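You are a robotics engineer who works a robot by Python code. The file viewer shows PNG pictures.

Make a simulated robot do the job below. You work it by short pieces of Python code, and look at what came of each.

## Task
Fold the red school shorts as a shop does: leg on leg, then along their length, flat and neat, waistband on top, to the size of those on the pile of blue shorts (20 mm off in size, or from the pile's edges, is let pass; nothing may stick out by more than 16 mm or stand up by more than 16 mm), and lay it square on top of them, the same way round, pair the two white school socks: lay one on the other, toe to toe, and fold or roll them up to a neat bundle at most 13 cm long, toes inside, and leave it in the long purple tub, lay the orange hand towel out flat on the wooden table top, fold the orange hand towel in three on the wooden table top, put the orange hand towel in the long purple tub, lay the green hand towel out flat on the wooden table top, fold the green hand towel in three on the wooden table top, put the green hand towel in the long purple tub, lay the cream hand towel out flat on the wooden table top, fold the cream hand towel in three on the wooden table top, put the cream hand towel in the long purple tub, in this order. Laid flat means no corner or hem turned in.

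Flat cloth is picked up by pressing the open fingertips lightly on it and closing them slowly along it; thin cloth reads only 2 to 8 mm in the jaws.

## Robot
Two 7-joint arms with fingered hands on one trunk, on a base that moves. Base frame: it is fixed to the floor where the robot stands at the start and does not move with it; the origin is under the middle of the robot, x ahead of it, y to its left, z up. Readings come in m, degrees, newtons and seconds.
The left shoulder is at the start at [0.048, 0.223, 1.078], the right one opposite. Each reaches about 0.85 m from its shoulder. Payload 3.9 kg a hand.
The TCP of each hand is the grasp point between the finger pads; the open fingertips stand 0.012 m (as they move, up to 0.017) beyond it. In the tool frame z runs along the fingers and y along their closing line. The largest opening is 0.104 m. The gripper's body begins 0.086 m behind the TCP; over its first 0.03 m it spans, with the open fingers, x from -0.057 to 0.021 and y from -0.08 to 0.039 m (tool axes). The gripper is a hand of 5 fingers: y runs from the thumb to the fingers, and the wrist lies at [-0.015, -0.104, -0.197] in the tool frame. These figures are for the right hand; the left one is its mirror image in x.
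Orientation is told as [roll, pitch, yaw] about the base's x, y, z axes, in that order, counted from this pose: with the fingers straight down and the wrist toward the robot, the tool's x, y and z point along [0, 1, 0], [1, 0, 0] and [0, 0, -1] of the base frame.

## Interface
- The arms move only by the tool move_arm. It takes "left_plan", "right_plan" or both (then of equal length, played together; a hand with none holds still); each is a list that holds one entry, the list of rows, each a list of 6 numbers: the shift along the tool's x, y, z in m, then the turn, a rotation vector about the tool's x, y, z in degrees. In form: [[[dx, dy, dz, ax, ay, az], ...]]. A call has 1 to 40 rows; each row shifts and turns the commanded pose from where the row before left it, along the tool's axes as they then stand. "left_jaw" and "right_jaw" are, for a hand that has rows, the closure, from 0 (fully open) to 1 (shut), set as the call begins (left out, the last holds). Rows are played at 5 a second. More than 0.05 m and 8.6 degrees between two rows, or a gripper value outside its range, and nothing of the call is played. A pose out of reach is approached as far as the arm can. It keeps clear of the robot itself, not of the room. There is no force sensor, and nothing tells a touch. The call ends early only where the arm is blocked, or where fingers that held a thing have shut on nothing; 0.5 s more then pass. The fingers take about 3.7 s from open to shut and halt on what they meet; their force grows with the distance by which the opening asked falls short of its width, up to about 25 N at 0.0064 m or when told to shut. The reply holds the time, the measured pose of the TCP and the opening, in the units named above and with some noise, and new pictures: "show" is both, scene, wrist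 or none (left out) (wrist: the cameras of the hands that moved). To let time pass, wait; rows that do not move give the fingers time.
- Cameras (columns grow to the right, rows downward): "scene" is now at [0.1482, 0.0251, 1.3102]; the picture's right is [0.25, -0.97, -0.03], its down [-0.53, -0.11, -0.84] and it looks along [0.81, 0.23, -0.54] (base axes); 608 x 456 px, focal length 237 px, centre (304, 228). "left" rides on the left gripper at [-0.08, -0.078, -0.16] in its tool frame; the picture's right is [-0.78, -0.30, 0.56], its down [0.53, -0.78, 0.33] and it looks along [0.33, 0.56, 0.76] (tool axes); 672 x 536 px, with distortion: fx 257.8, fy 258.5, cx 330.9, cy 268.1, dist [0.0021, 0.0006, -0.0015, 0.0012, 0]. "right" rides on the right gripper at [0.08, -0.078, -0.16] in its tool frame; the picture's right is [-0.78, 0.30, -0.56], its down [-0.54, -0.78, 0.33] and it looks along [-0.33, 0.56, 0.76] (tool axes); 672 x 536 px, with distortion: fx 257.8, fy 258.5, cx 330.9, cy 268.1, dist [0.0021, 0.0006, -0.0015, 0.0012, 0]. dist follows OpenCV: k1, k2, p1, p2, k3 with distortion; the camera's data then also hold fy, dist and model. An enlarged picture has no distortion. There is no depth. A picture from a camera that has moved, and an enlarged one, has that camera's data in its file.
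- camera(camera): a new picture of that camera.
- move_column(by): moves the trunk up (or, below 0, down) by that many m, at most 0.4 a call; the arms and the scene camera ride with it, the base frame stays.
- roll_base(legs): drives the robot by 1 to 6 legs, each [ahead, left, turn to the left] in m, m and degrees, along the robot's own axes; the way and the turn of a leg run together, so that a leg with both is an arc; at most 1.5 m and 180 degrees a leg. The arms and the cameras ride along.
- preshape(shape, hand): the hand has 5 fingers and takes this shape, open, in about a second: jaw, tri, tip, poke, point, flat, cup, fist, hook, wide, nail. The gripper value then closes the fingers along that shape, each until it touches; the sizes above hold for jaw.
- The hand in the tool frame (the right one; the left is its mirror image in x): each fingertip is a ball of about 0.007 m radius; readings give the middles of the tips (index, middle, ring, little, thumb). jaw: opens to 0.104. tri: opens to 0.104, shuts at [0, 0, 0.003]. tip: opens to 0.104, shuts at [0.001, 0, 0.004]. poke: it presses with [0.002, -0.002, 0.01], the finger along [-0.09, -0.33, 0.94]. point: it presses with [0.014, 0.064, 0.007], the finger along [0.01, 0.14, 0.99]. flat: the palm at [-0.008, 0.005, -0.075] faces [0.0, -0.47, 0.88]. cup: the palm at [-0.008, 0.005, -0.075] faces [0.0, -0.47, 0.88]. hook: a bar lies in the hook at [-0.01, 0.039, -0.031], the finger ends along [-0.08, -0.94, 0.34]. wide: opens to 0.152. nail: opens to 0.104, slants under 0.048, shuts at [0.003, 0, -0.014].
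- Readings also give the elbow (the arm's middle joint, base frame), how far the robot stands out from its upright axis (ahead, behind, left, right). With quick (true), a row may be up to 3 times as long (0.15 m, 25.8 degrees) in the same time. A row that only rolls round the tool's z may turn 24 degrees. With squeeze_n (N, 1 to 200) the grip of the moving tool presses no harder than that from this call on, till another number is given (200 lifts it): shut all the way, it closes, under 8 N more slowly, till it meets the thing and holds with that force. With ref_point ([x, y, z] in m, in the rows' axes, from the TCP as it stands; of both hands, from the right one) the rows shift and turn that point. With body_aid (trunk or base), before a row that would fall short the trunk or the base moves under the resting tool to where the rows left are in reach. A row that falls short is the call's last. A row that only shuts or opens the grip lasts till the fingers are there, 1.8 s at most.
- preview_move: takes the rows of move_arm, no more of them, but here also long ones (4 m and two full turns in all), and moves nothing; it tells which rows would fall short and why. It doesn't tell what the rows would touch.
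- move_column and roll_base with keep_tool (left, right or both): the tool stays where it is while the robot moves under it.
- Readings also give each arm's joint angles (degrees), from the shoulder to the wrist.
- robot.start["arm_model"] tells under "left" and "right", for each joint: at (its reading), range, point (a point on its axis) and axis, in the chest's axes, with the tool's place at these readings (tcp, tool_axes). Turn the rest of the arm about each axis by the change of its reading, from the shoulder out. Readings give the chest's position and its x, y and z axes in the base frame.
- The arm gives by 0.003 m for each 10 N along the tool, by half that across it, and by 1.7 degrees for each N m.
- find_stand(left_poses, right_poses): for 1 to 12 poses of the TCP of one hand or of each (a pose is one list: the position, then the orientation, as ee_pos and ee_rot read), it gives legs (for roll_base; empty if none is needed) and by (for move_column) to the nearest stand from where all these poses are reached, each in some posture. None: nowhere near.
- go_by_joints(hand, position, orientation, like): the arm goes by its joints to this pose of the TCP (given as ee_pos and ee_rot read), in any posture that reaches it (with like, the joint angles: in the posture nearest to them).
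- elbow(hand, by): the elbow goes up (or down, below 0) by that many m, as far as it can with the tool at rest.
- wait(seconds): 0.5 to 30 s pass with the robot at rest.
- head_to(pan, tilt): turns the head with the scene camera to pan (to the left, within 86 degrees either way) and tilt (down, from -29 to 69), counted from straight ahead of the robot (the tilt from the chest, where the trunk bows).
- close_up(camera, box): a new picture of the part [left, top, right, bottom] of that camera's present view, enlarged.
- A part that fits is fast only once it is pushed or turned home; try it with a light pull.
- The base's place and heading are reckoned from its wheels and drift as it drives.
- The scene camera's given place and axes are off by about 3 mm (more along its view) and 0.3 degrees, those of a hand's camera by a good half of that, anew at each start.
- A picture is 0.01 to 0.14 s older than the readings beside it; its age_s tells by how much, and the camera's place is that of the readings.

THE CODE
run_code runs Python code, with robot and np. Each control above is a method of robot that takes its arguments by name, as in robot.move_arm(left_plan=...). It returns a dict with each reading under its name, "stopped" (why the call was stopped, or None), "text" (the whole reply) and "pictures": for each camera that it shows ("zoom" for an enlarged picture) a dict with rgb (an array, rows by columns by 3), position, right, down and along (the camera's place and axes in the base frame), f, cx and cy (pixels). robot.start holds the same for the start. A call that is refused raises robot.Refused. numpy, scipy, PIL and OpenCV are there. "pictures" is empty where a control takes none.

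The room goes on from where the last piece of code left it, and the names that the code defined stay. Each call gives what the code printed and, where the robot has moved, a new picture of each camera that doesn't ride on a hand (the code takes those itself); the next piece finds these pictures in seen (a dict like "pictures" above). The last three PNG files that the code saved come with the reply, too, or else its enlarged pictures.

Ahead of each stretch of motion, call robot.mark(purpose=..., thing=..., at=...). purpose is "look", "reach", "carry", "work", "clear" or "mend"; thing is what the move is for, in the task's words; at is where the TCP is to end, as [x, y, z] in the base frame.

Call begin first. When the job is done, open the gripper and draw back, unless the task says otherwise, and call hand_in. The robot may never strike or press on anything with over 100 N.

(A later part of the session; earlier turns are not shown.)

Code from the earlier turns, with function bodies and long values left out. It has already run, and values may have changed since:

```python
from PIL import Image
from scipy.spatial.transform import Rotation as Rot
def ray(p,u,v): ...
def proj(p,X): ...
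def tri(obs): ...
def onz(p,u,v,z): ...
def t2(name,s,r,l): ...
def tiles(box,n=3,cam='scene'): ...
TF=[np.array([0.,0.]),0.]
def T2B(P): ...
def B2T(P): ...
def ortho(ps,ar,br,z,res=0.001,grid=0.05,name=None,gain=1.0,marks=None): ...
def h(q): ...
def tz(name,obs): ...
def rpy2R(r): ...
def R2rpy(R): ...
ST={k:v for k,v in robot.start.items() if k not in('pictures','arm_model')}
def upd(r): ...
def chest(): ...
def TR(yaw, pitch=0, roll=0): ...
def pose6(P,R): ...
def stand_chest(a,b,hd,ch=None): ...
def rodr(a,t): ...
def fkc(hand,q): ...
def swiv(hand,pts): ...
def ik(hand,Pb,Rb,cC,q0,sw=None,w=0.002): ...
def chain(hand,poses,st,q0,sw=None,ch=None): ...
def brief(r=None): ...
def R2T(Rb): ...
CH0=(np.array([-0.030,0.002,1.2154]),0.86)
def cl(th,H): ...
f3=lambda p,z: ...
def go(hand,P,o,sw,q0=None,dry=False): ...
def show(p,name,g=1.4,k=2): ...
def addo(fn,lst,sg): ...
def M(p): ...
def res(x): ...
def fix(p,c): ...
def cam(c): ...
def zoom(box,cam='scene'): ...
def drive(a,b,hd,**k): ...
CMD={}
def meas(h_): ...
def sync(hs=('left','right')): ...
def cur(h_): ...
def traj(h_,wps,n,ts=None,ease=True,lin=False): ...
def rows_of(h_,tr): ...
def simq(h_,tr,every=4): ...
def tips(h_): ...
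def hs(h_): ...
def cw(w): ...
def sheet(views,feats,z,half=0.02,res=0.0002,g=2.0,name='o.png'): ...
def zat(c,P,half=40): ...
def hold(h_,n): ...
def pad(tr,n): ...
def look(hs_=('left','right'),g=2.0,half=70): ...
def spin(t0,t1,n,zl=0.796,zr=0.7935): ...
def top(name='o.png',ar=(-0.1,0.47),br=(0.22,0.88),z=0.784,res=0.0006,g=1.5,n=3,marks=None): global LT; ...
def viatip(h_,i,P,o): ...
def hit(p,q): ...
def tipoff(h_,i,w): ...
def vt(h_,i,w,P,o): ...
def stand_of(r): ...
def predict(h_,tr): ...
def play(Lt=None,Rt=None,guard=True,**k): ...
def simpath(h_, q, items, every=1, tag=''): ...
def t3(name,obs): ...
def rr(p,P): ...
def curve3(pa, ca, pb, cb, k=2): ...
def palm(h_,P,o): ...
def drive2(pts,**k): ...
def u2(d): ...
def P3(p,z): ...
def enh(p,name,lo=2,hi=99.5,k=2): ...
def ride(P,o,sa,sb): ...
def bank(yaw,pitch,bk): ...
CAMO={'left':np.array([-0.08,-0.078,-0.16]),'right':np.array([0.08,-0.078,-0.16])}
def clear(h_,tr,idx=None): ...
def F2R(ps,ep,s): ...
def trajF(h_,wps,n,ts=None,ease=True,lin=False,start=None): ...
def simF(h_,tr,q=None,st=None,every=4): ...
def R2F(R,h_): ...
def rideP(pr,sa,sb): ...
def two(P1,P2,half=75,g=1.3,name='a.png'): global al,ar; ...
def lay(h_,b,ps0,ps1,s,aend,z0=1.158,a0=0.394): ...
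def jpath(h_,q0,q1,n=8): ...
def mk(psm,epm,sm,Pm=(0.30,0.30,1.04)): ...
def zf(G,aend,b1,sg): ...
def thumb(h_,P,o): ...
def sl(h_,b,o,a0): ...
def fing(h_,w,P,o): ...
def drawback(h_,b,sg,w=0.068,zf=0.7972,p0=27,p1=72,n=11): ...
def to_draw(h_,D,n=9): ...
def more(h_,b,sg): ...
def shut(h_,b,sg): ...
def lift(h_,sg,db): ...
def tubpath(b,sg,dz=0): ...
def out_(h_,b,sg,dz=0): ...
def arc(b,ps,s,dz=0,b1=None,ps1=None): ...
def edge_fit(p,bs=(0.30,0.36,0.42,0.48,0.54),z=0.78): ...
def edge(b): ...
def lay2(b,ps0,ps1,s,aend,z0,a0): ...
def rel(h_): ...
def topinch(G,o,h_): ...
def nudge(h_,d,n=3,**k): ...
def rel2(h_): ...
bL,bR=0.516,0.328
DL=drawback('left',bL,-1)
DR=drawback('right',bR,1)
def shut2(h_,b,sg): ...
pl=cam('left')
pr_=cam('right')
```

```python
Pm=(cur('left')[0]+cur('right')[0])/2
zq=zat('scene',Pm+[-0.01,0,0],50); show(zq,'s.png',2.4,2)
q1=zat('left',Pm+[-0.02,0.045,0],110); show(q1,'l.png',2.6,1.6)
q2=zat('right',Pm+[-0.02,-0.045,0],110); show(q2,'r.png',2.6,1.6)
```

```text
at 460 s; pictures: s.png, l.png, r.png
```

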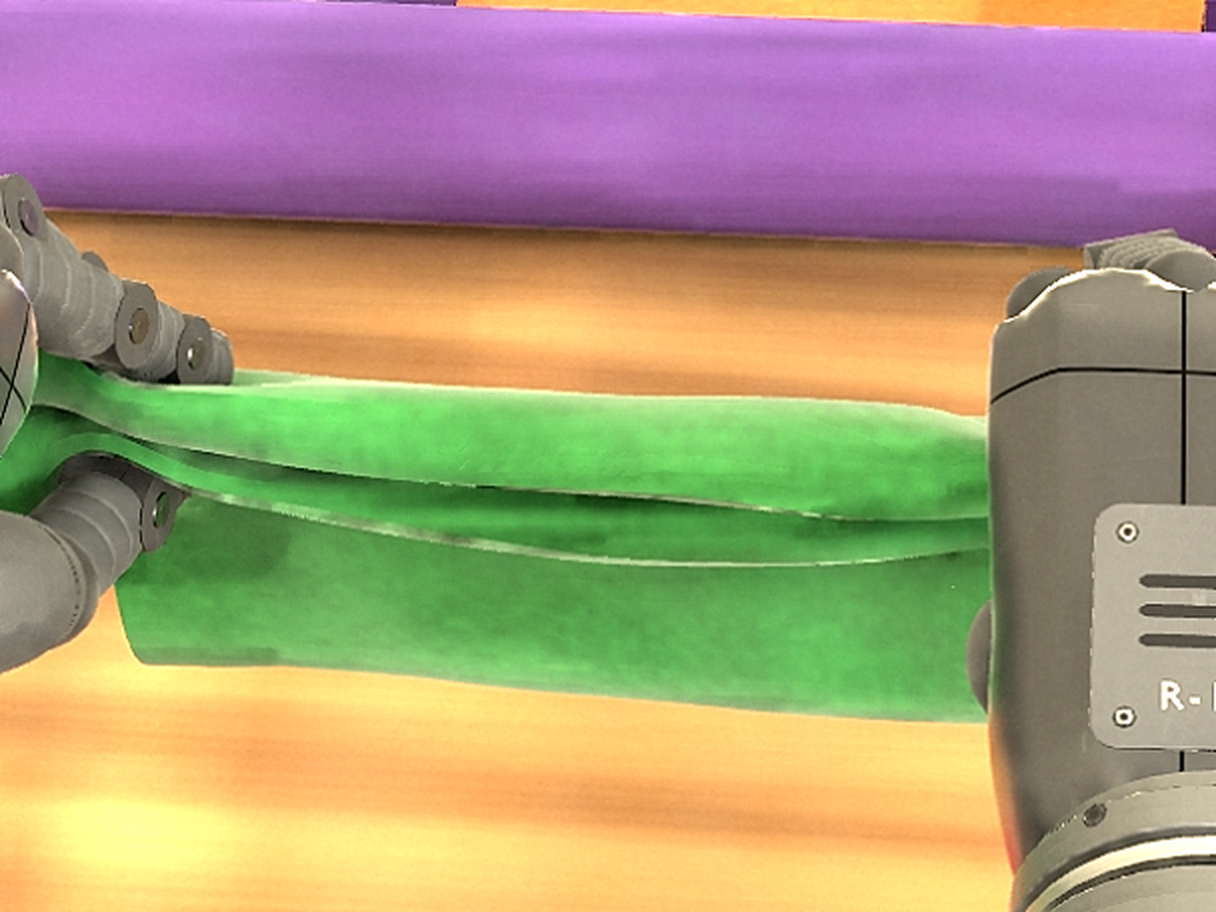

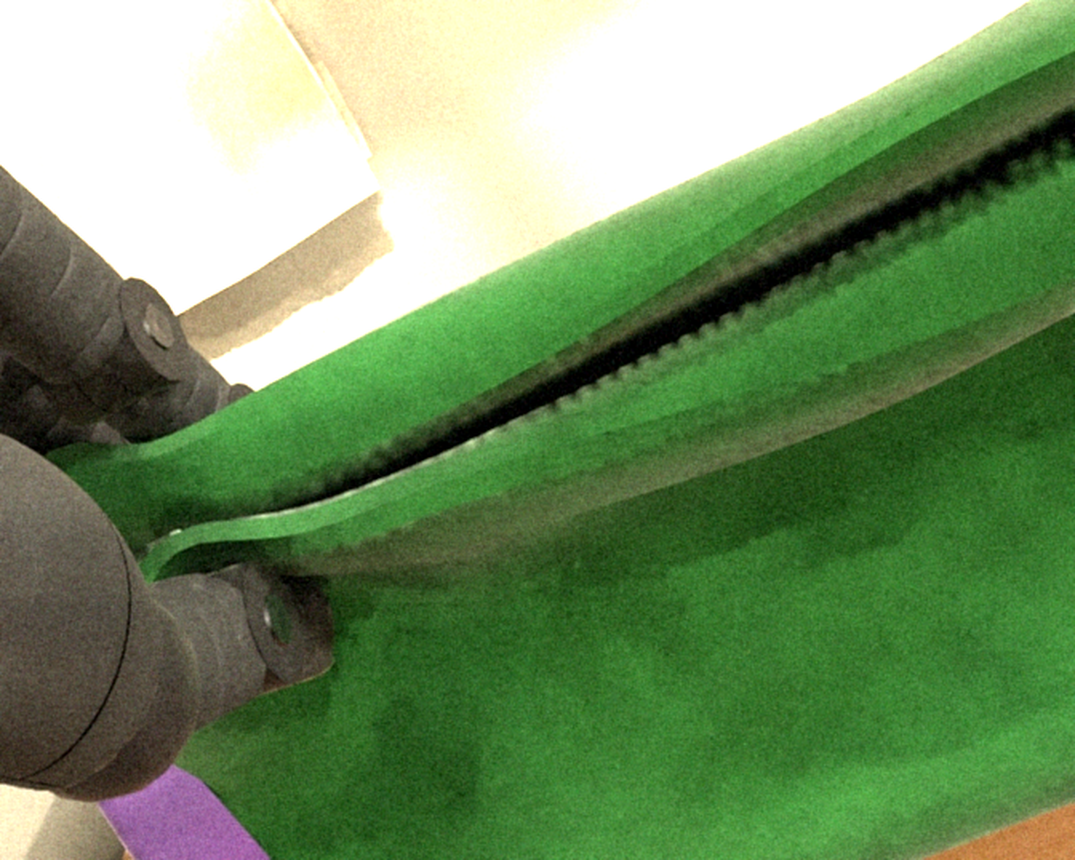

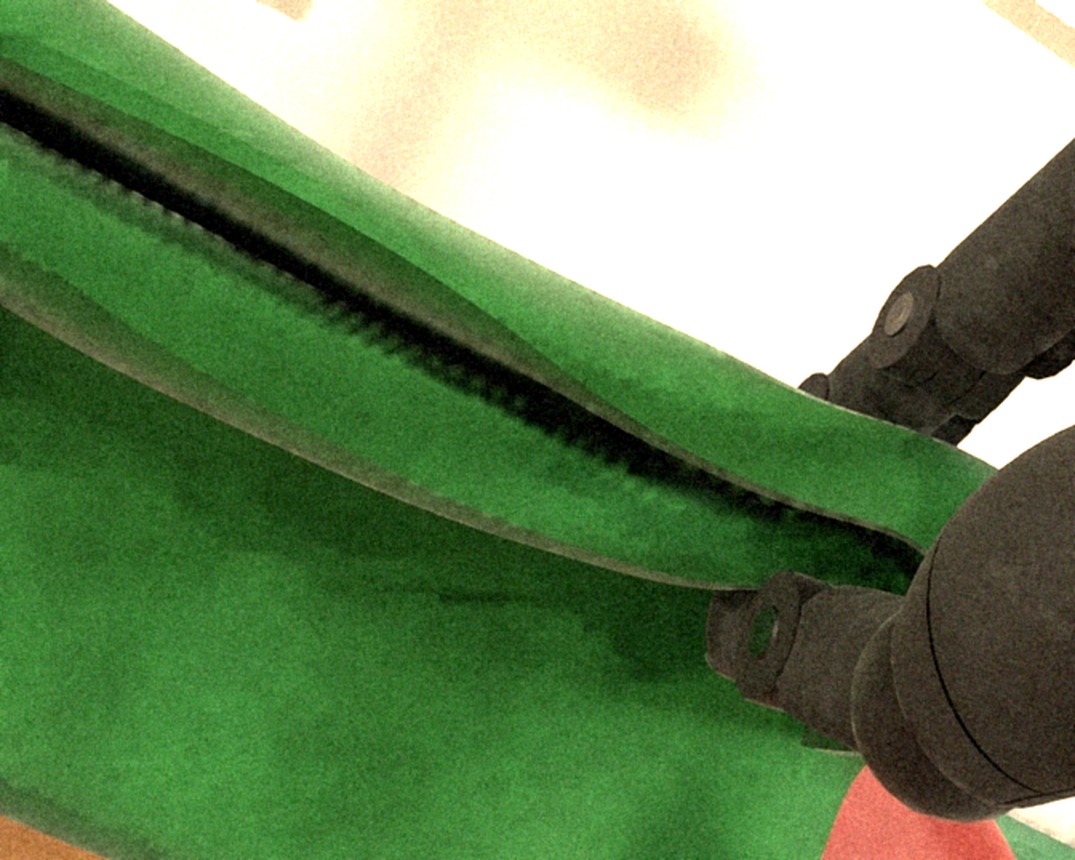

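```python
Pr=cur('right')[0]; Pl=cur('left')[0]
q1=zat('left',Pr+[-0.01,0,-0.01],75); show(q1,'l.png',2.8,1.5)
q2=zat('right',Pr+[-0.0,-0.01,-0.02],60); show(q2,'r.png',2.8,1.5)
q3=zat('right',Pl+[-0.01,0,-0.01],75); show(q3,'s.png',2.8,1.5)
```

```text
at 460 s; pictures: l.png, r.png, s.png
```

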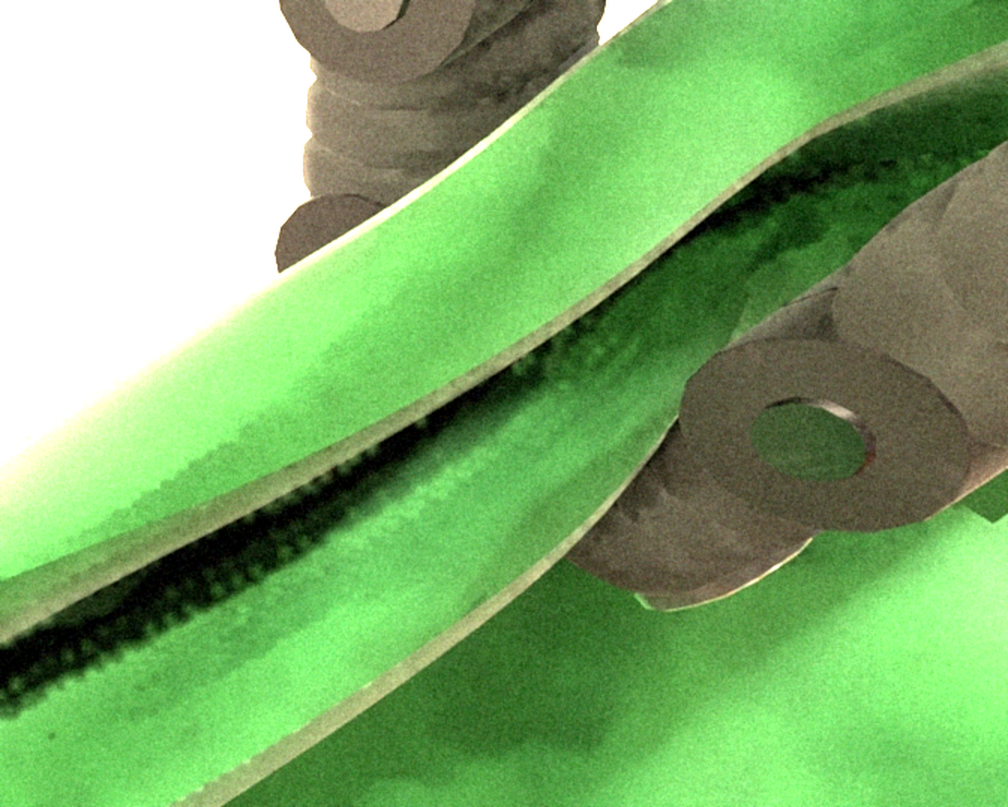

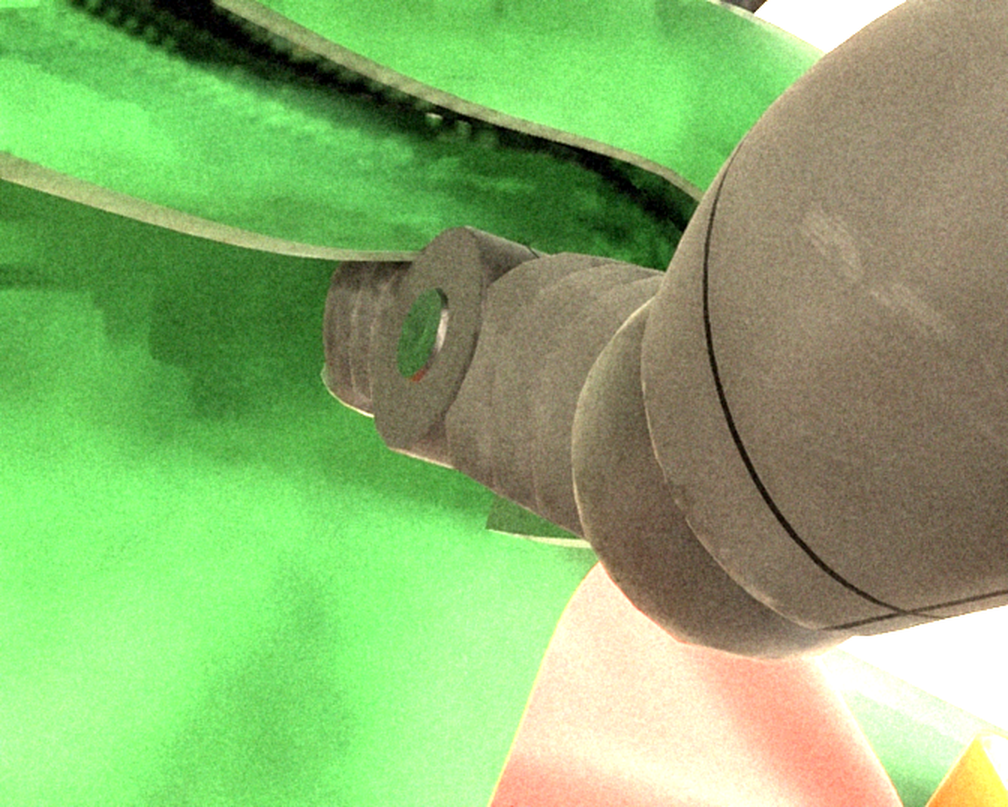

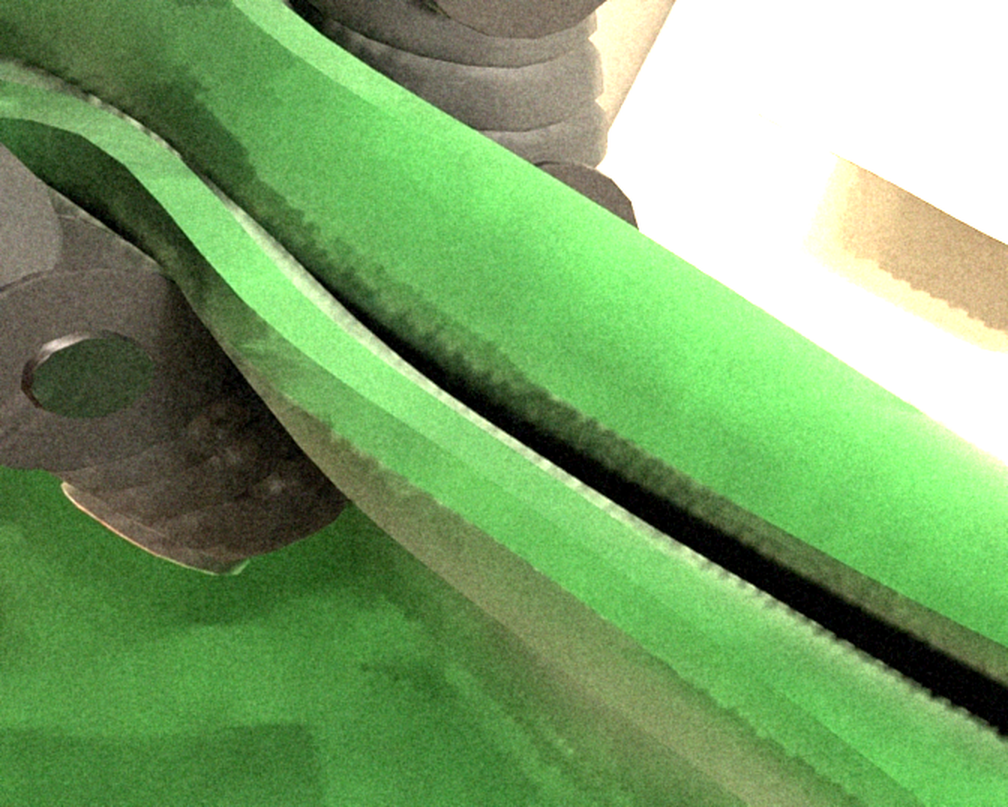

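```python
print(CH0, CAMO, B2T(chest()[0]))
def evalst(st,psL,psR,sw=30,verbose=True):
    cC=stand_chest(*st); out=[]
    qL=np.array([29,21,-41,86,-74,-29,-77.]); qR=np.array([74,15,-115,76,-39,-73,-51.])
    for h_,P,F,q0,s_ in (('left',(0.525,0.762,1.035),(psL,13,180),qL,sw),('right',(0.535,0.574,1.04),(psR,13,-180),qR,95)):
        q,e,er,pts,sw_=ik(h_,T2B(P),F2R(*F),cC,q0,s_)
        out.append('%s q %s e %.3f elb %s cam b %.3f'%(h_[0],np.round(q).astype(int),e,np.round(pts[3],2),B2T(T2B(P)+F2R(*F)@CAMO[h_])[1]))
    print(st,psL,psR,' | '.join(out))
for st in [(-0.115,0.36,0),(-0.115,0.42,0),(-0.115,0.46,0),(-0.115,0.38,10),(-0.115,0.42,10),(-0.115,0.38,20),(-0.115,0.42,20)]:
    evalst(st,20,20)
```

```text
(array([-0.03  ,  0.002 ,  1.2154]), 0.86) {'left': array([-0.08 , -0.078, -0.16 ]), 'right': array([ 0.08 , -0.078, -0.16 ])} [-0.3562  0.3175  1.2149]
(-0.115, 0.36, 0) 20 20 l q [ 24  22 -14  76 -83 -28 -75] e 0.000 elb [0.03 0.7  0.94] cam b 0.782 | r q [ 62 -23 -92  27 -62 -45 -48] e 0.009 elb [0.15 0.28 1.07] cam b 0.443
(-0.115, 0.42, 0) 20 20 l q [ 25  19 -21  78 -79 -35 -81] e 0.000 elb [0.04 0.75 0.94] cam b 0.782 | r q [  68  -13 -109   42  -46  -55  -46] e 0.000 elb [0.18 0.29 1.09] cam b 0.443
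(-0.115, 0.46, 0) 20 20 l q [ 27  17 -25  78 -78 -40 -83] e 0.000 elb [0.05 0.77 0.94] cam b 0.782 | r q [  69   -5 -108   53  -47  -57  -47] e 0.000 elb [0.19 0.28 1.09] cam b 0.443
(-0.115, 0.38, 10) 20 20 l q [ 35  14 -27  65 -88 -29 -69] e 0.000 elb [0.03 0.71 0.96] cam b 0.782 | r q [  69   -7 -107   46  -41  -60  -51] e 0.000 elb [0.22 0.27 1.09] cam b 0.443
(-0.115, 0.42, 10) 20 20 l q [ 35  12 -31  67 -85 -34 -74] e 0.000 elb [0.04 0.73 0.96] cam b 0.782 | r q [  69    1 -106   57  -42  -63  -52] e 0.000 elb [0.23 0.27 1.09] cam b 0.443
(-0.115, 0.38, 20) 20 20 l q [ 44   4 -36  50 -99 -29 -56] e 0.000 elb [0.04 0.69 0.99] cam b 0.782 | r q [  69    8 -105   61  -38  -69  -56] e 0.000 elb [0.26 0.26 1.09] cam b 0.443
(-0.115, 0.42, 20) 20 20 l q [ 43   2 -39  52 -94 -32 -63] e 0.000 elb [0.04 0.71 0.98] cam b 0.782 | r q [  69   15 -104   70  -40  -70  -57] e 0.000 elb [0.27 0.25 1.09] cam b 0.443
at 460 s; pictures: none, as the robot has not moved
```

```python
def summ(h_,tr,q,st,tag):
    cC=stand_chest(*st); Q=[];E=[];W=[];err=0;C=[]
    for p,R in tr:
        q,e,er,pts,s_=ik(h_,p,R,cC,q,None); Q.append(q);E.append(pts[3]);W.append(pts[5]);err=max(err,e);C.append(B2T(p+R@CAMO[h_]))
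    Q=np.array(Q);E=np.array(E);W=np.array(W);C=np.array(C)
    print(' ',tag,h_[0],'err %.3f'%err,'elb b max %.3f zmin %.2f'%(E[:,1].max(),E[:,2].min()),'cam b max %.3f'%C[:,1].max(),'qmin',np.round(Q.min(0)).astype(int),'qmax',np.round(Q.max(0)).astype(int))
    return q
def trajS(h_,wps,n,start):
    sv=CMD[h_]; CMD[h_]=start
    try: return traj(h_,wps,n)
    finally: CMD[h_]=sv
def moved(h_,st):
    x,y,h0=ST['robot x, y, heading']; R0=Rot.from_euler('z',h0,degrees=True).as_matrix(); R1=Rot.from_euler('z',st[2]+TF[1],degrees=True).as_matrix()
    p,R=CMD[h_]; return (T2B([st[0],st[1],0])+R1@R0.T@(p-np.array([x,y,0])),R1@R0.T@R)
for st in [(-0.115,0.42,0),(-0.125,0.40,8),(-0.13,0.40,15)]:
    print(st,B2T(moved('left',st)[0]),B2T(moved('right',st)[0]))
    for h_,b,sg in (('left',0.597,-1),('right',0.414,1)):
        summ(h_,trajS(h_,tubpath(b,sg,0.012),24,moved(h_,st)),np.array(ST[h_+'_joint angles'],float),st,'tub')
    for sw in (15,25):
        q,e,er,pts,_=ik('left',T2B([0.51,0.762,1.04]),F2R(20,13,180),stand_chest(*st),np.array([29,21,-41,86,-74,-29,-77.]),sw); print('  sw',sw,np.round(q),np.round(pts[3],3))
        summ('left',trajF('left',arc(0.762,20,180,0.004,0.70,14),14,start=(T2B([0.51,0.762,1.04]),F2R(20,13,180))),q,st,'arc')
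    q,e,er,pts,_=ik('right',T2B([0.535,0.574,1.04]),F2R(20,13,-180),stand_chest(*st),np.array([74,15,-115,76,-39,-73,-51.]),95); print('  right',np.round(q),round(e,3))
    summ('right',trajF('right',arc(0.574,20,-180,0.004,0.512,14),14,start=(T2B([0.52,0.574,1.045]),F2R(20,13,-180))),q,st,'arc')
```

```text
(-0.115, 0.42, 0) [0.3257 0.656  1.019 ] [0.3298 0.4721 1.019 ]
  tub l err 0.000 elb b max 0.690 zmin 0.89 cam b max 0.582 qmin [ -8  -1  -4  75   2 -65   1] qmax [ 28   8   5 137  12  -8   4]
  tub r err 0.000 elb b max 0.205 zmin 0.91 cam b max 0.524 qmin [ 18   1 -54  65 -65 -67  47] qmax [ 43  10 -41 120   7 -30  91]
  sw 15 [ 20.  11.  -8.  83. -84. -26. -88.] [0.021 0.704 0.919]
  arc l err 0.000 elb b max 0.787 zmin 0.91 cam b max 0.781 qmin [  10   11  -15   87  -78  -99 -154] qmax [ 47  27  -7 138  -5 -26 -94]
  sw 25 [ 22.  17. -16.  83. -79. -32. -86.] [0.025 0.736 0.929]
  arc l err 0.000 elb b max 0.811 zmin 0.92 cam b max 0.781 qmin [  12   18  -18   87  -74  -99 -149] qmax [ 48  32 -15 138  -3 -33 -91]
  right [  68.  -13. -109.   42.  -46.  -55.  -46.] 0.0
  arc r err 0.000 elb b max 0.266 zmin 1.09 cam b max 0.443 qmin [  69   -9 -108   55  -42  -94 -100] qmax [ 93   6 -78 113  12 -60 -53]
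(-0.125, 0.4, 8) [0.2785 0.695  1.019 ] [0.3083 0.5135 1.019 ]
  tub l err 0.000 elb b max 0.669 zmin 0.89 cam b max 0.597 qmin [ -8  -2 -13  63   7 -60  -2] qmax [ 36   9   4 137  13  -3   4]
  tub r err 0.000 elb b max 0.194 zmin 0.90 cam b max 0.540 qmin [ 17   3 -55  70 -61 -68  49] qmax [ 40  12 -38 122   3 -35  87]
  sw 15 [ 29.   8. -14.  71. -94. -23. -77.] [0.018 0.685 0.939]
  arc l err 0.000 elb b max 0.782 zmin 0.92 cam b max 0.781 qmin [  20    7  -22   76  -87  -90 -150] qmax [ 50  26 -11 129  -1 -21 -86]
  sw 25 [ 31.  13. -22.  71. -86. -29. -77.] [0.02  0.713 0.947]
  arc l err 0.000 elb b max 0.803 zmin 0.93 cam b max 0.781 qmin [  22   13  -26   76  -80  -90 -145] qmax [ 52  31 -21 129   1 -28 -84]
  right [  69.   -7. -107.   45.  -43.  -58.  -49.] 0.0
  arc r err 0.000 elb b max 0.258 zmin 1.09 cam b max 0.443 qmin [  69   -3 -106   57  -40  -98 -101] qmax [ 92  10 -77 114  10 -64 -55]
(-0.13, 0.4, 15) [0.2346 0.742  1.019 ] [0.2862 0.5654 1.019 ]
  tub l err 0.000 elb b max 0.660 zmin 0.89 cam b max 0.623 qmin [ -8  -6 -20  52   8 -55  -3] qmax [ 42   9   4 137  14   1   4]
  tub r err 0.000 elb b max 0.212 zmin 0.90 cam b max 0.567 qmin [ 14   3 -55  76 -59 -70  50] qmax [ 36  17 -34 127   3 -38  87]
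  sw 15 [  36.    2.  -20.   60. -103.  -23.  -66.] [0.018 0.678 0.959]
  arc l err 0.000 elb b max 0.767 zmin 0.93 cam b max 0.781 qmin [  25   -1  -28   66  -99  -85 -150] qmax [ 53  20 -11 123  -1 -16 -75]
  sw 25 [ 38.   7. -29.  60. -93. -28. -68.] [0.019 0.701 0.967]
  arc l err 0.000 elb b max 0.792 zmin 0.94 cam b max 0.781 qmin [  28    7  -33   66  -88  -85 -144] qmax [ 56  25 -25 123   1 -26 -76]
  right [  69.    3. -105.   55.  -41.  -63.  -52.] 0.0
  arc r err 0.000 elb b max 0.251 zmin 1.09 cam b max 0.443 qmin [  70    6 -105   65  -39 -103 -101] qmax [ 91  17 -76 118  10 -68 -58]
at 460 s; pictures: none, as the robot has not moved
```

```python
def arc2(b,ps,s,b1,ps1,dz=0):
    return [((0.48,b+(b1-b)*.08,1.075+dz),(ps,10,s)),((0.455,b+(b1-b)*.35,1.15),(ps+(ps1-ps)*.3,4,s)),((0.445,b+(b1-b)*.7,1.23),(ps+(ps1-ps)*.7,-2,s)),((0.445,b1,1.305),(ps1,-6,s))]
for st in [(-0.115,0.41,0),(-0.125,0.39,8),(-0.13,0.385,13)]:
    print(st,B2T(moved('left',st)[0]),B2T(moved('right',st)[0]))
    for sw in (12,22):
        q,e,er,pts,_=ik('left',T2B([0.51,0.762,1.04]),F2R(20,13,180),stand_chest(*st),np.array([29,21,-41,86,-74,-29,-77.]),sw); print('  sw',sw,np.round(q),np.round(pts[3],3))
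        q=summ('left',trajF('left',arc2(0.762,20,180,0.68,14),14,start=(T2B([0.51,0.762,1.04]),F2R(20,13,180))),q,st,'arc'); print('   end',np.round(q))
    q,e,er,pts,_=ik('right',T2B([0.535,0.574,1.04]),F2R(20,13,-180),stand_chest(*st),np.array([74,15,-115,76,-39,-73,-51.]),95); print('  right',np.round(q),round(e,3))
    summ('right',trajF('right',arc2(0.574,20,-180,0.492,14),14,start=(T2B([0.52,0.574,1.045]),F2R(20,13,-180))),q,st,'arc')
```

```text
(-0.115, 0.41, 0) [0.3257 0.646  1.019 ] [0.3298 0.4621 1.019 ]
  sw 12 [ 20.  10.  -4.  82. -87. -22. -88.] [0.02  0.687 0.917]
  arc l err 0.000 elb b max 0.760 zmin 0.91 cam b max 0.780 qmin [  17   10  -17   86  -78  -89 -153] qmax [ 51  23  -4 122  -8 -23 -96]
   end [  51.   18.  -17.  121.   -8.  -89. -153.]
  sw 22 [ 21.  16. -12.  82. -81. -29. -86.] [0.022 0.72  0.926]
  arc l err 0.000 elb b max 0.779 zmin 0.92 cam b max 0.780 qmin [  18   16  -20   86  -75  -89 -149] qmax [ 52  27 -11 122  -6 -30 -92]
   end [  52.   22.  -20.  121.   -6.  -89. -149.]
  right [  67.  -16. -109.   38.  -46.  -54.  -45.] 0.0
  arc r err 0.000 elb b max 0.266 zmin 1.09 cam b max 0.442 qmin [  69  -10 -108   53  -42  -79  -97] qmax [ 98  10 -84 102  16 -59 -53]
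(-0.125, 0.39, 8) [0.2785 0.685  1.019 ] [0.3083 0.5035 1.019 ]
  sw 12 [ 29.   7. -10.  70. -98. -20. -75.] [0.018 0.67  0.938]
  arc l err 0.000 elb b max 0.748 zmin 0.93 cam b max 0.780 qmin [  25    5  -24   75  -90  -81 -150] qmax [ 55  21  -7 113  -4 -17 -86]
   end [  55.   16.  -24.  112.   -4.  -81. -150.]
  sw 22 [ 30.  12. -19.  70. -89. -26. -76.] [0.019 0.698 0.945]
  arc l err 0.000 elb b max 0.767 zmin 0.94 cam b max 0.780 qmin [  26   12  -27   75  -82  -82 -146] qmax [ 57  25 -17 113  -2 -25 -84]
   end [  57.   20.  -27.  112.   -2.  -82. -146.]
  right [  68.   -9. -107.   42.  -43.  -57.  -48.] 0.0
  arc r err 0.000 elb b max 0.258 zmin 1.09 cam b max 0.442 qmin [  70   -5 -106   55  -39  -84  -98] qmax [ 97  15 -83 103  15 -63 -55]
(-0.13, 0.385, 13) [0.2463 0.714  1.019 ] [0.2917 0.5358 1.019 ]
  sw 12 [  34.    3.  -14.   62. -107.  -20.  -66.] [0.018 0.664 0.953]
  arc l err 0.000 elb b max 0.735 zmin 0.94 cam b max 0.780 qmin [  29   -2  -27   67 -103  -77 -151] qmax [ 57  16  -5 107  -4 -12 -75]
   end [  57.   12.  -26.  106.   -4.  -77. -151.]
  sw 22 [ 36.   8. -23.  62. -96. -25. -68.] [0.018 0.688 0.96 ]
  arc l err 0.000 elb b max 0.757 zmin 0.94 cam b max 0.780 qmin [  31    7  -31   67  -90  -77 -145] qmax [ 59  21 -19 107  -1 -23 -77]
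   end [  59.   16.  -31.  106.   -1.  -77. -145.]
  right [  69.   -3. -106.   47.  -41.  -60.  -51.] 0.0
  arc r err 0.000 elb b max 0.253 zmin 1.09 cam b max 0.442 qmin [  70    1 -105   59  -38  -87  -98] qmax [ 96  19 -82 105  14 -65 -57]
at 460 s; pictures: none, as the robot has not moved
```

```python
robot.mark(purpose='carry',thing='green hand towel',at=list(map(float,T2B([0.293,0.594,1.019]))))
r=drive(-0.125,0.39,8); sync()
zs=zat('scene',[0.53,0.58,0.93],120); show(zs,'s.png',1.3,2)
pl=cam('left'); pr_=cam('right')
Image.fromarray(np.clip(np.hstack([pl['rgb'],pr_['rgb']])*1.3,0,255).astype(np.uint8)).save('a.png')
```

```text
leg [0.21   0.0602] 7.600000000000001
stopped: None t 462.4
l P [0.2798 0.6874 1.0175] ypr [ 9.  50.  -6.4] w 0.0 q [-10  10   6 138  14 -40   3] elb [-0.19   0.664  0.894]
r P [0.3092 0.5065 1.0176] ypr [ 9.2 49.9  5.7] w 0.0 q [ 17   2 -56 119 -51 -68  53] elb [0.022 0.192 0.904]
base [-0.128   0.3909] 8.3 chest [-0.1511  0.3884  1.2149] pitch 0.9 out [0.48, 0.35, 0.34, 0.3] [-0.329, 0.062]
at 463 s; pictures: scene, s.png, a.png
```

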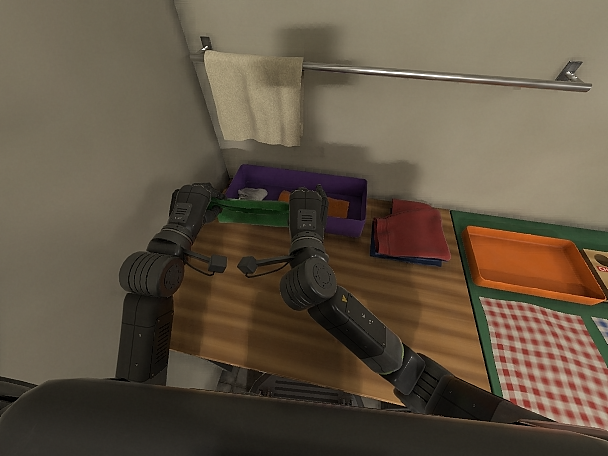

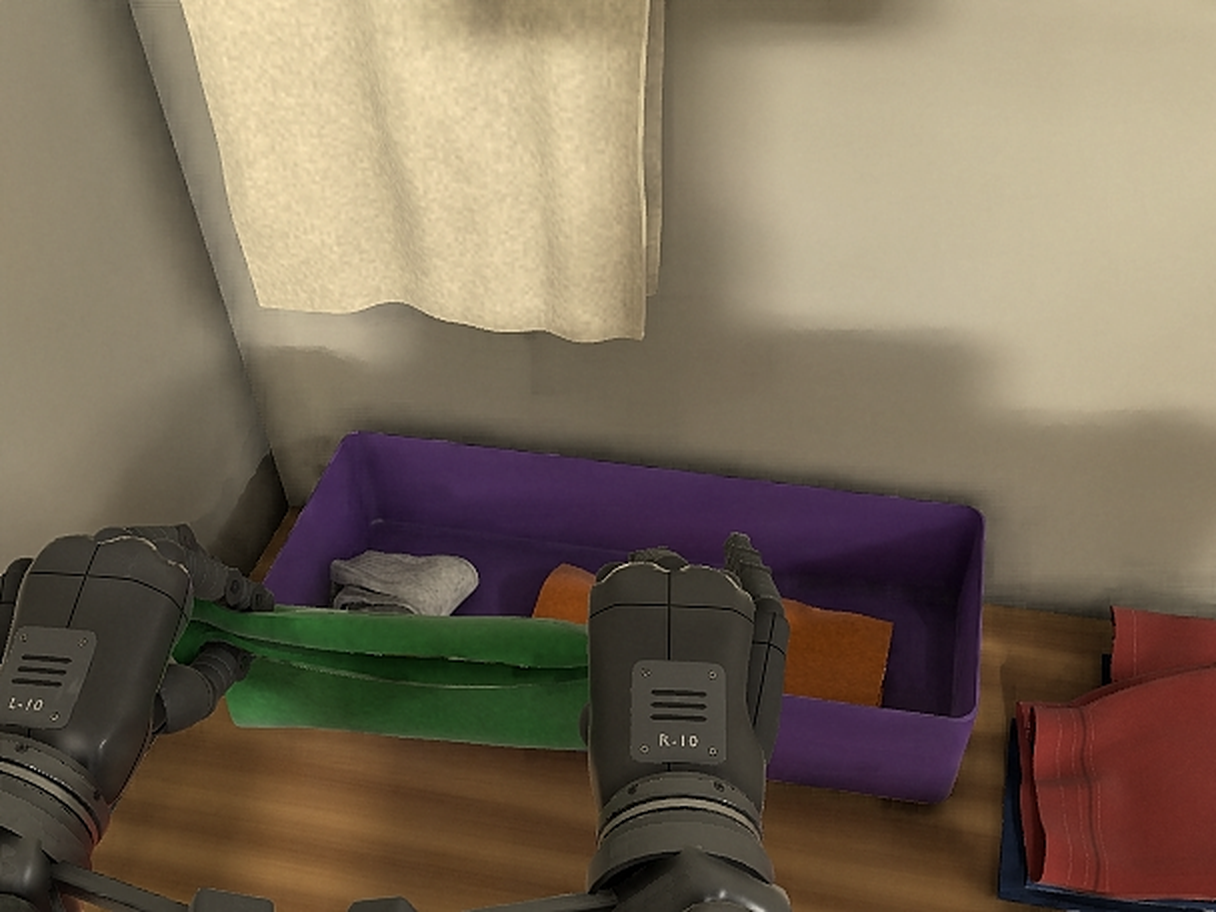

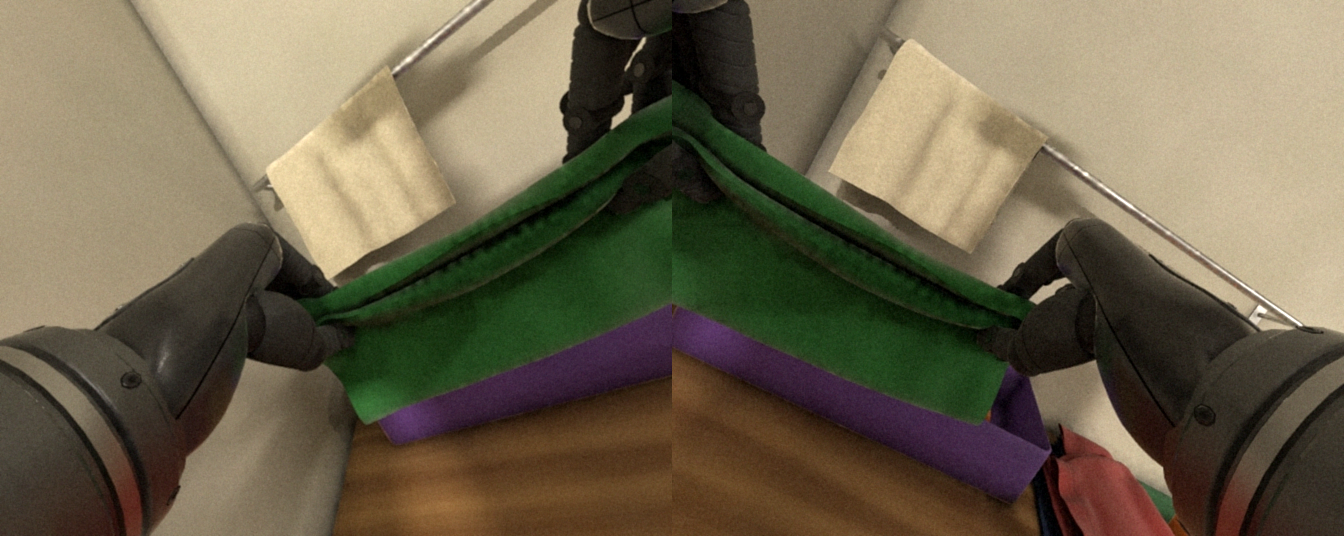

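```python
for nm,uv,z_ in [('rim back L',(360,432),0.873),('rim back mid',(650,468),0.873),('rim back R',(965,505),0.873),('rim right',(978,620),0.873),('rim front R',(955,718),0.873),('rim front',(800,699),0.873),('foot',(800,785),0.781),('foot',(920,801),0.781),('orange far R',(893,623),0.797),('orange far L',(563,565),0.797),('orange R',(882,700),0.797),('wall corner',(290,507),0.78),('wall L',(262,555),0.78)]:
    print(nm,B2T(onz(zs,uv[0]/2,uv[1]/2,z_)))
cL=tz('cream L',[(zs,(260,305)),(pr_,(2*(829-672),2*170)),(pl,(2*332,2*279))])
cR=tz('cream R',[(zs,(643,339)),(pr_,(2*(970-672),2*254)),(pl,(2*455,2*203))])
```

```text
rim back L [0.5854 0.7813 0.873 ]
rim back mid [0.5951 0.5687 0.873 ]
rim back R [0.6073 0.3507 0.873 ]
rim right [0.5003 0.3339 0.873 ]
rim front R [0.4172 0.3411 0.873 ]
rim front [0.4105 0.432  0.873 ]
foot [0.416  0.4244 0.781 ]
foot [0.4214 0.3463 0.781 ]
orange far R [0.5606 0.3826 0.797 ]
orange far L [0.563  0.6279 0.797 ]
orange R [0.4873 0.3815 0.797 ]
wall corner [0.593  0.8634 0.78  ]
wall L [0.5369 0.8616 0.78  ]
cream L [0.5123 0.784  1.017 ] [0.0014, 0.0039, 0.0043]
cream R [0.5292 0.5584 1.0217] [0.0028, 0.001, 0.0022]
at 463 s; pictures: none, as the robot has not moved
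```

```python
def tubpath2(b,sg,da,dz=0,yw=2.5):
    o=lambda p:(yw,p,sg*6)
    return [((0.39+da,b+0.012,1.018),o(50)),((0.465+da,b,1.005),o(50)),((0.518+da,b,0.945+dz*0.5),o(55)),((0.558+da,b,0.92+dz),o(55)),((0.548+da,b,0.895+dz),o(42)),((0.53+da,b,0.868+dz),o(28)),((0.51+da,b,0.843+dz),o(12)),((0.497+da,b,0.826+dz),o(2))]
robot.mark(purpose='carry',thing='green hand towel',at=list(map(float,T2B([0.497,0.502,0.826]))))
WL=tubpath2(0.594,-1,-0.004); WR=tubpath2(0.4105,1,0.004)
play(traj('left',WL[:4],19),traj('right',WR[:4],19))
pl=cam('left'); pr_=cam('right')
Image.fromarray(np.clip(np.hstack([pl['rgb'],pr_['rgb']])*1.9,0,255).astype(np.uint8)).save('a.png')
```

```text
t 468.1
l P [0.5535 0.5938 0.9214] dev mm [-0.5 -0.2  1.4] ypr [ 2.2 54.9 -5.7] w 0.0 tipz [914.5 912.6 913.6 920.  900.8] q [ 30   1 -14  68 -19  -4  30] elb [0.03 0.64 0.94]
r P [0.5605 0.4095 0.9201] dev mm [-1.5 -1.   0.1] ypr [ 2.5 54.7  6.1] w 0.0 tipz [913.6 912.2 911.  950.7 898.8] q [ 34   8 -40  72 -62 -35  91] elb [0.11 0.17 0.95]
at 468 s; pictures: scene, a.png
```

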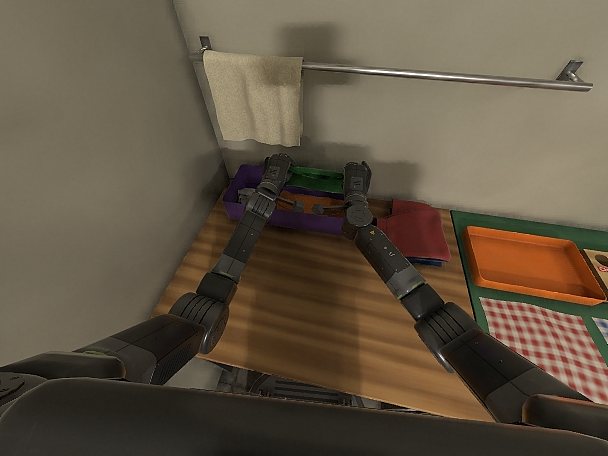

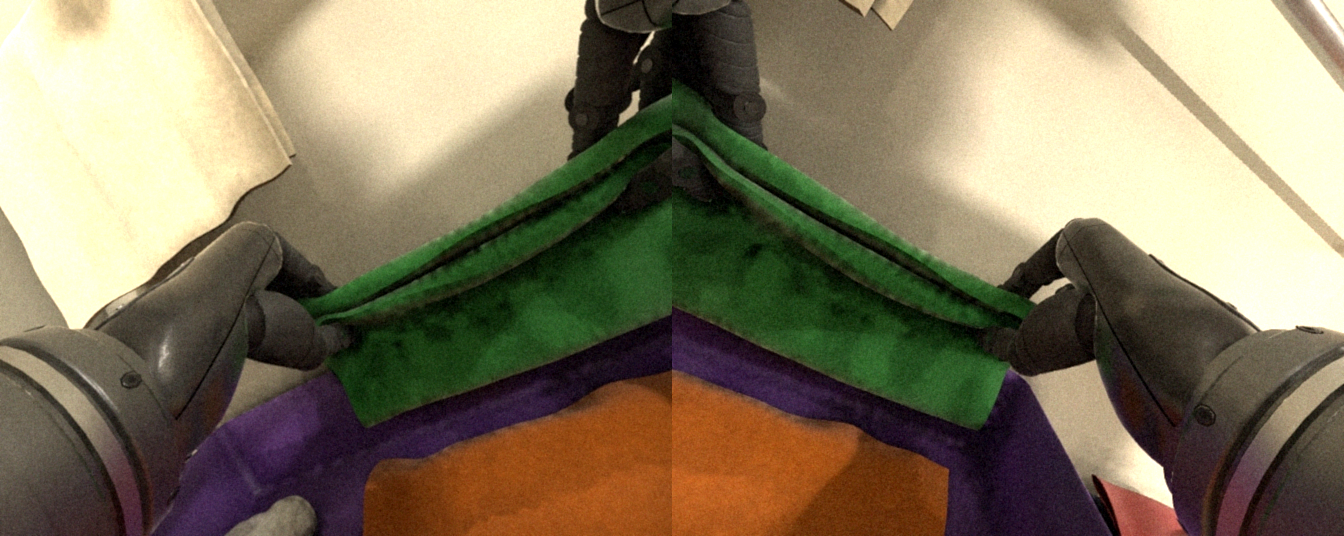

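```python
WL2=[((0.544-0.004,0.594,0.897),(2.5,42,-6))]+WL[5:]; WR2=[((0.544+0.004,0.4105,0.897),(2.5,42,6))]+WR[5:]
play(traj('left',WL2,13),traj('right',WR2,13))
two([0.50,0.53,0.81],[0.51,0.47,0.81],150,2.3)
z=zat('scene',[0.52,0.5,0.82],60); show(z,'s.png',2.2,2)
```

```text
t 471.9
l P [0.4925 0.5939 0.8273] dev mm [-0.5 -0.1  1.3] ypr [ 2.7  2.  -5.9] w 0.0 tipz [817.8 814.  815.2 828.4 815.8] q [ 45  11 -34  64  22 -59  23] elb [0.08 0.7  1.  ]
r P [0.4993 0.4099 0.8267] dev mm [-1.7 -0.6  0.7] ypr [2.4 2.  6.1] w 0.0 tipz [816.6 815.  816.  828.6 815.3] q [ 44   8 -41  68  10 -66  45] elb [0.16 0.17 0.99]
at 472 s; pictures: scene, a.png, s.png
```

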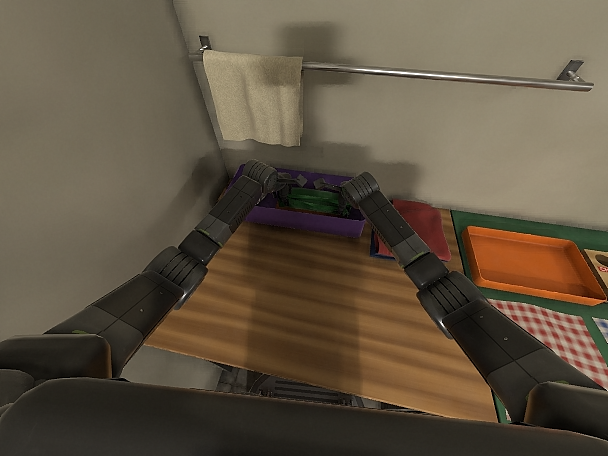

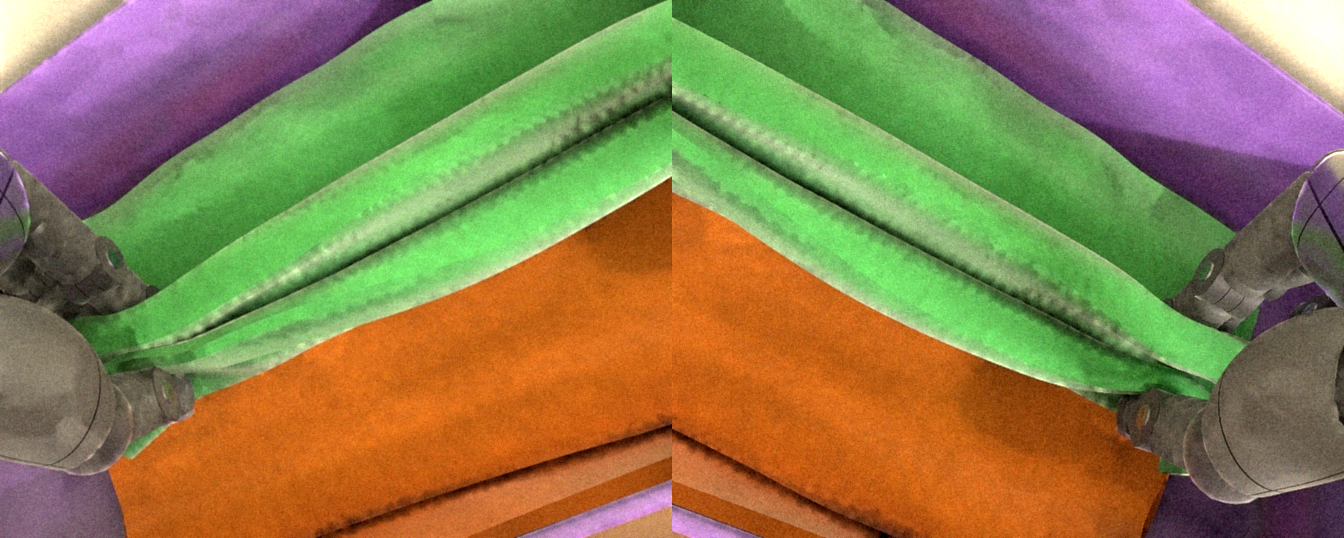

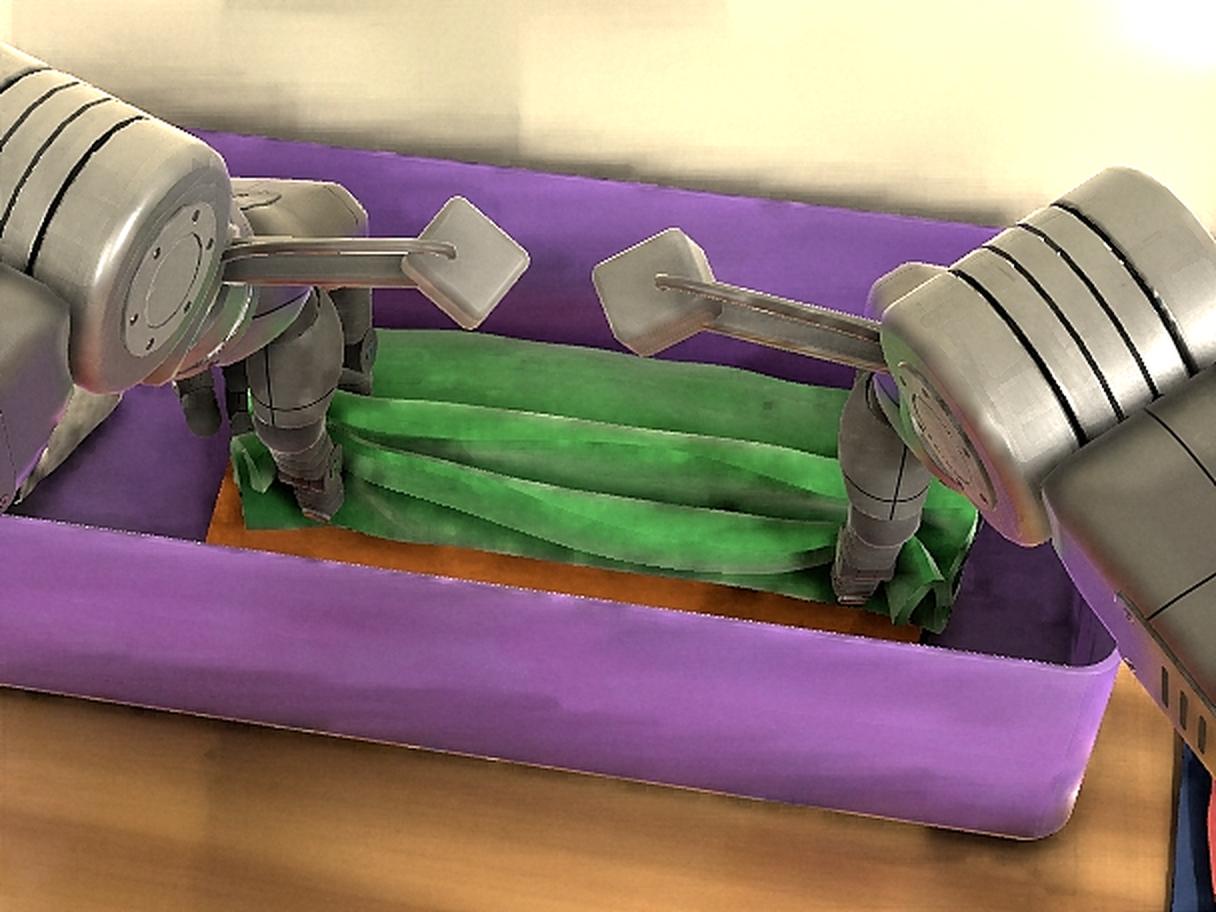

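```python
print(B2T(onz(z,300,175,0.81)),B2T(onz(z,200,165,0.81)))
play(traj('left',[((0.480,0.594,0.829),(2.5,-1,-6))],3,ease=False),traj('right',[((0.488,0.4105,0.829),(2.5,-1,6))],3,ease=False),quiet=True)
robot.mark(purpose='clear',thing='green hand towel',at=list(map(float,T2B([0.465,0.502,0.91]))))
def out2(h_,b,sg,a0,z0):
    return traj(h_,[((a0-0.002,b,z0+0.002),(2.5,-1,sg*6)),((a0-0.007,b,z0+0.016),(2.5,-1,sg*6)),((a0-0.014,b,z0+0.046),(2.5,2,sg*6)),((a0-0.024,b,0.915),(2.5,12,sg*6))],13,ts=[.3,.55,.78,1],ease=False)
play(out2('left',0.594,-1,0.480,0.829),out2('right',0.4105,1,0.488,0.829),lj=cw(0.028),rj=cw(0.028))
z=zat('scene',[0.52,0.5,0.82],60); show(z,'s.png',2.2,2)
pl=cam('left'); pr_=cam('right')
Image.fromarray(np.clip(np.hstack([pl['rgb'],pr_['rgb']])*1.9,0,255).astype(np.uint8)).save('a.png')
```

```text
[0.5808 0.5157 0.81  ] [0.5741 0.5892 0.81  ]
t 477.0
l P [0.4557 0.5943 0.9159] dev mm [-0.3  0.3  0.9] ypr [ 2.5 12.1 -6. ] w 0.0292 tipz [910.5 908.4 909.5 921.4 901.6] q [ 39  18 -32  91  18 -68  29] elb [0.05 0.73 0.98]
r P [0.4632 0.4104 0.9155] dev mm [-0.8 -0.1  0.5] ypr [ 2.3 11.9  6.3] w 0.0276 tipz [909.8 907.3 910.5 920.6 901.6] q [ 41  13 -42  93   4 -77  50] elb [0.15 0.14 0.98]
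at 477 s; pictures: scene, s.png, a.png
```

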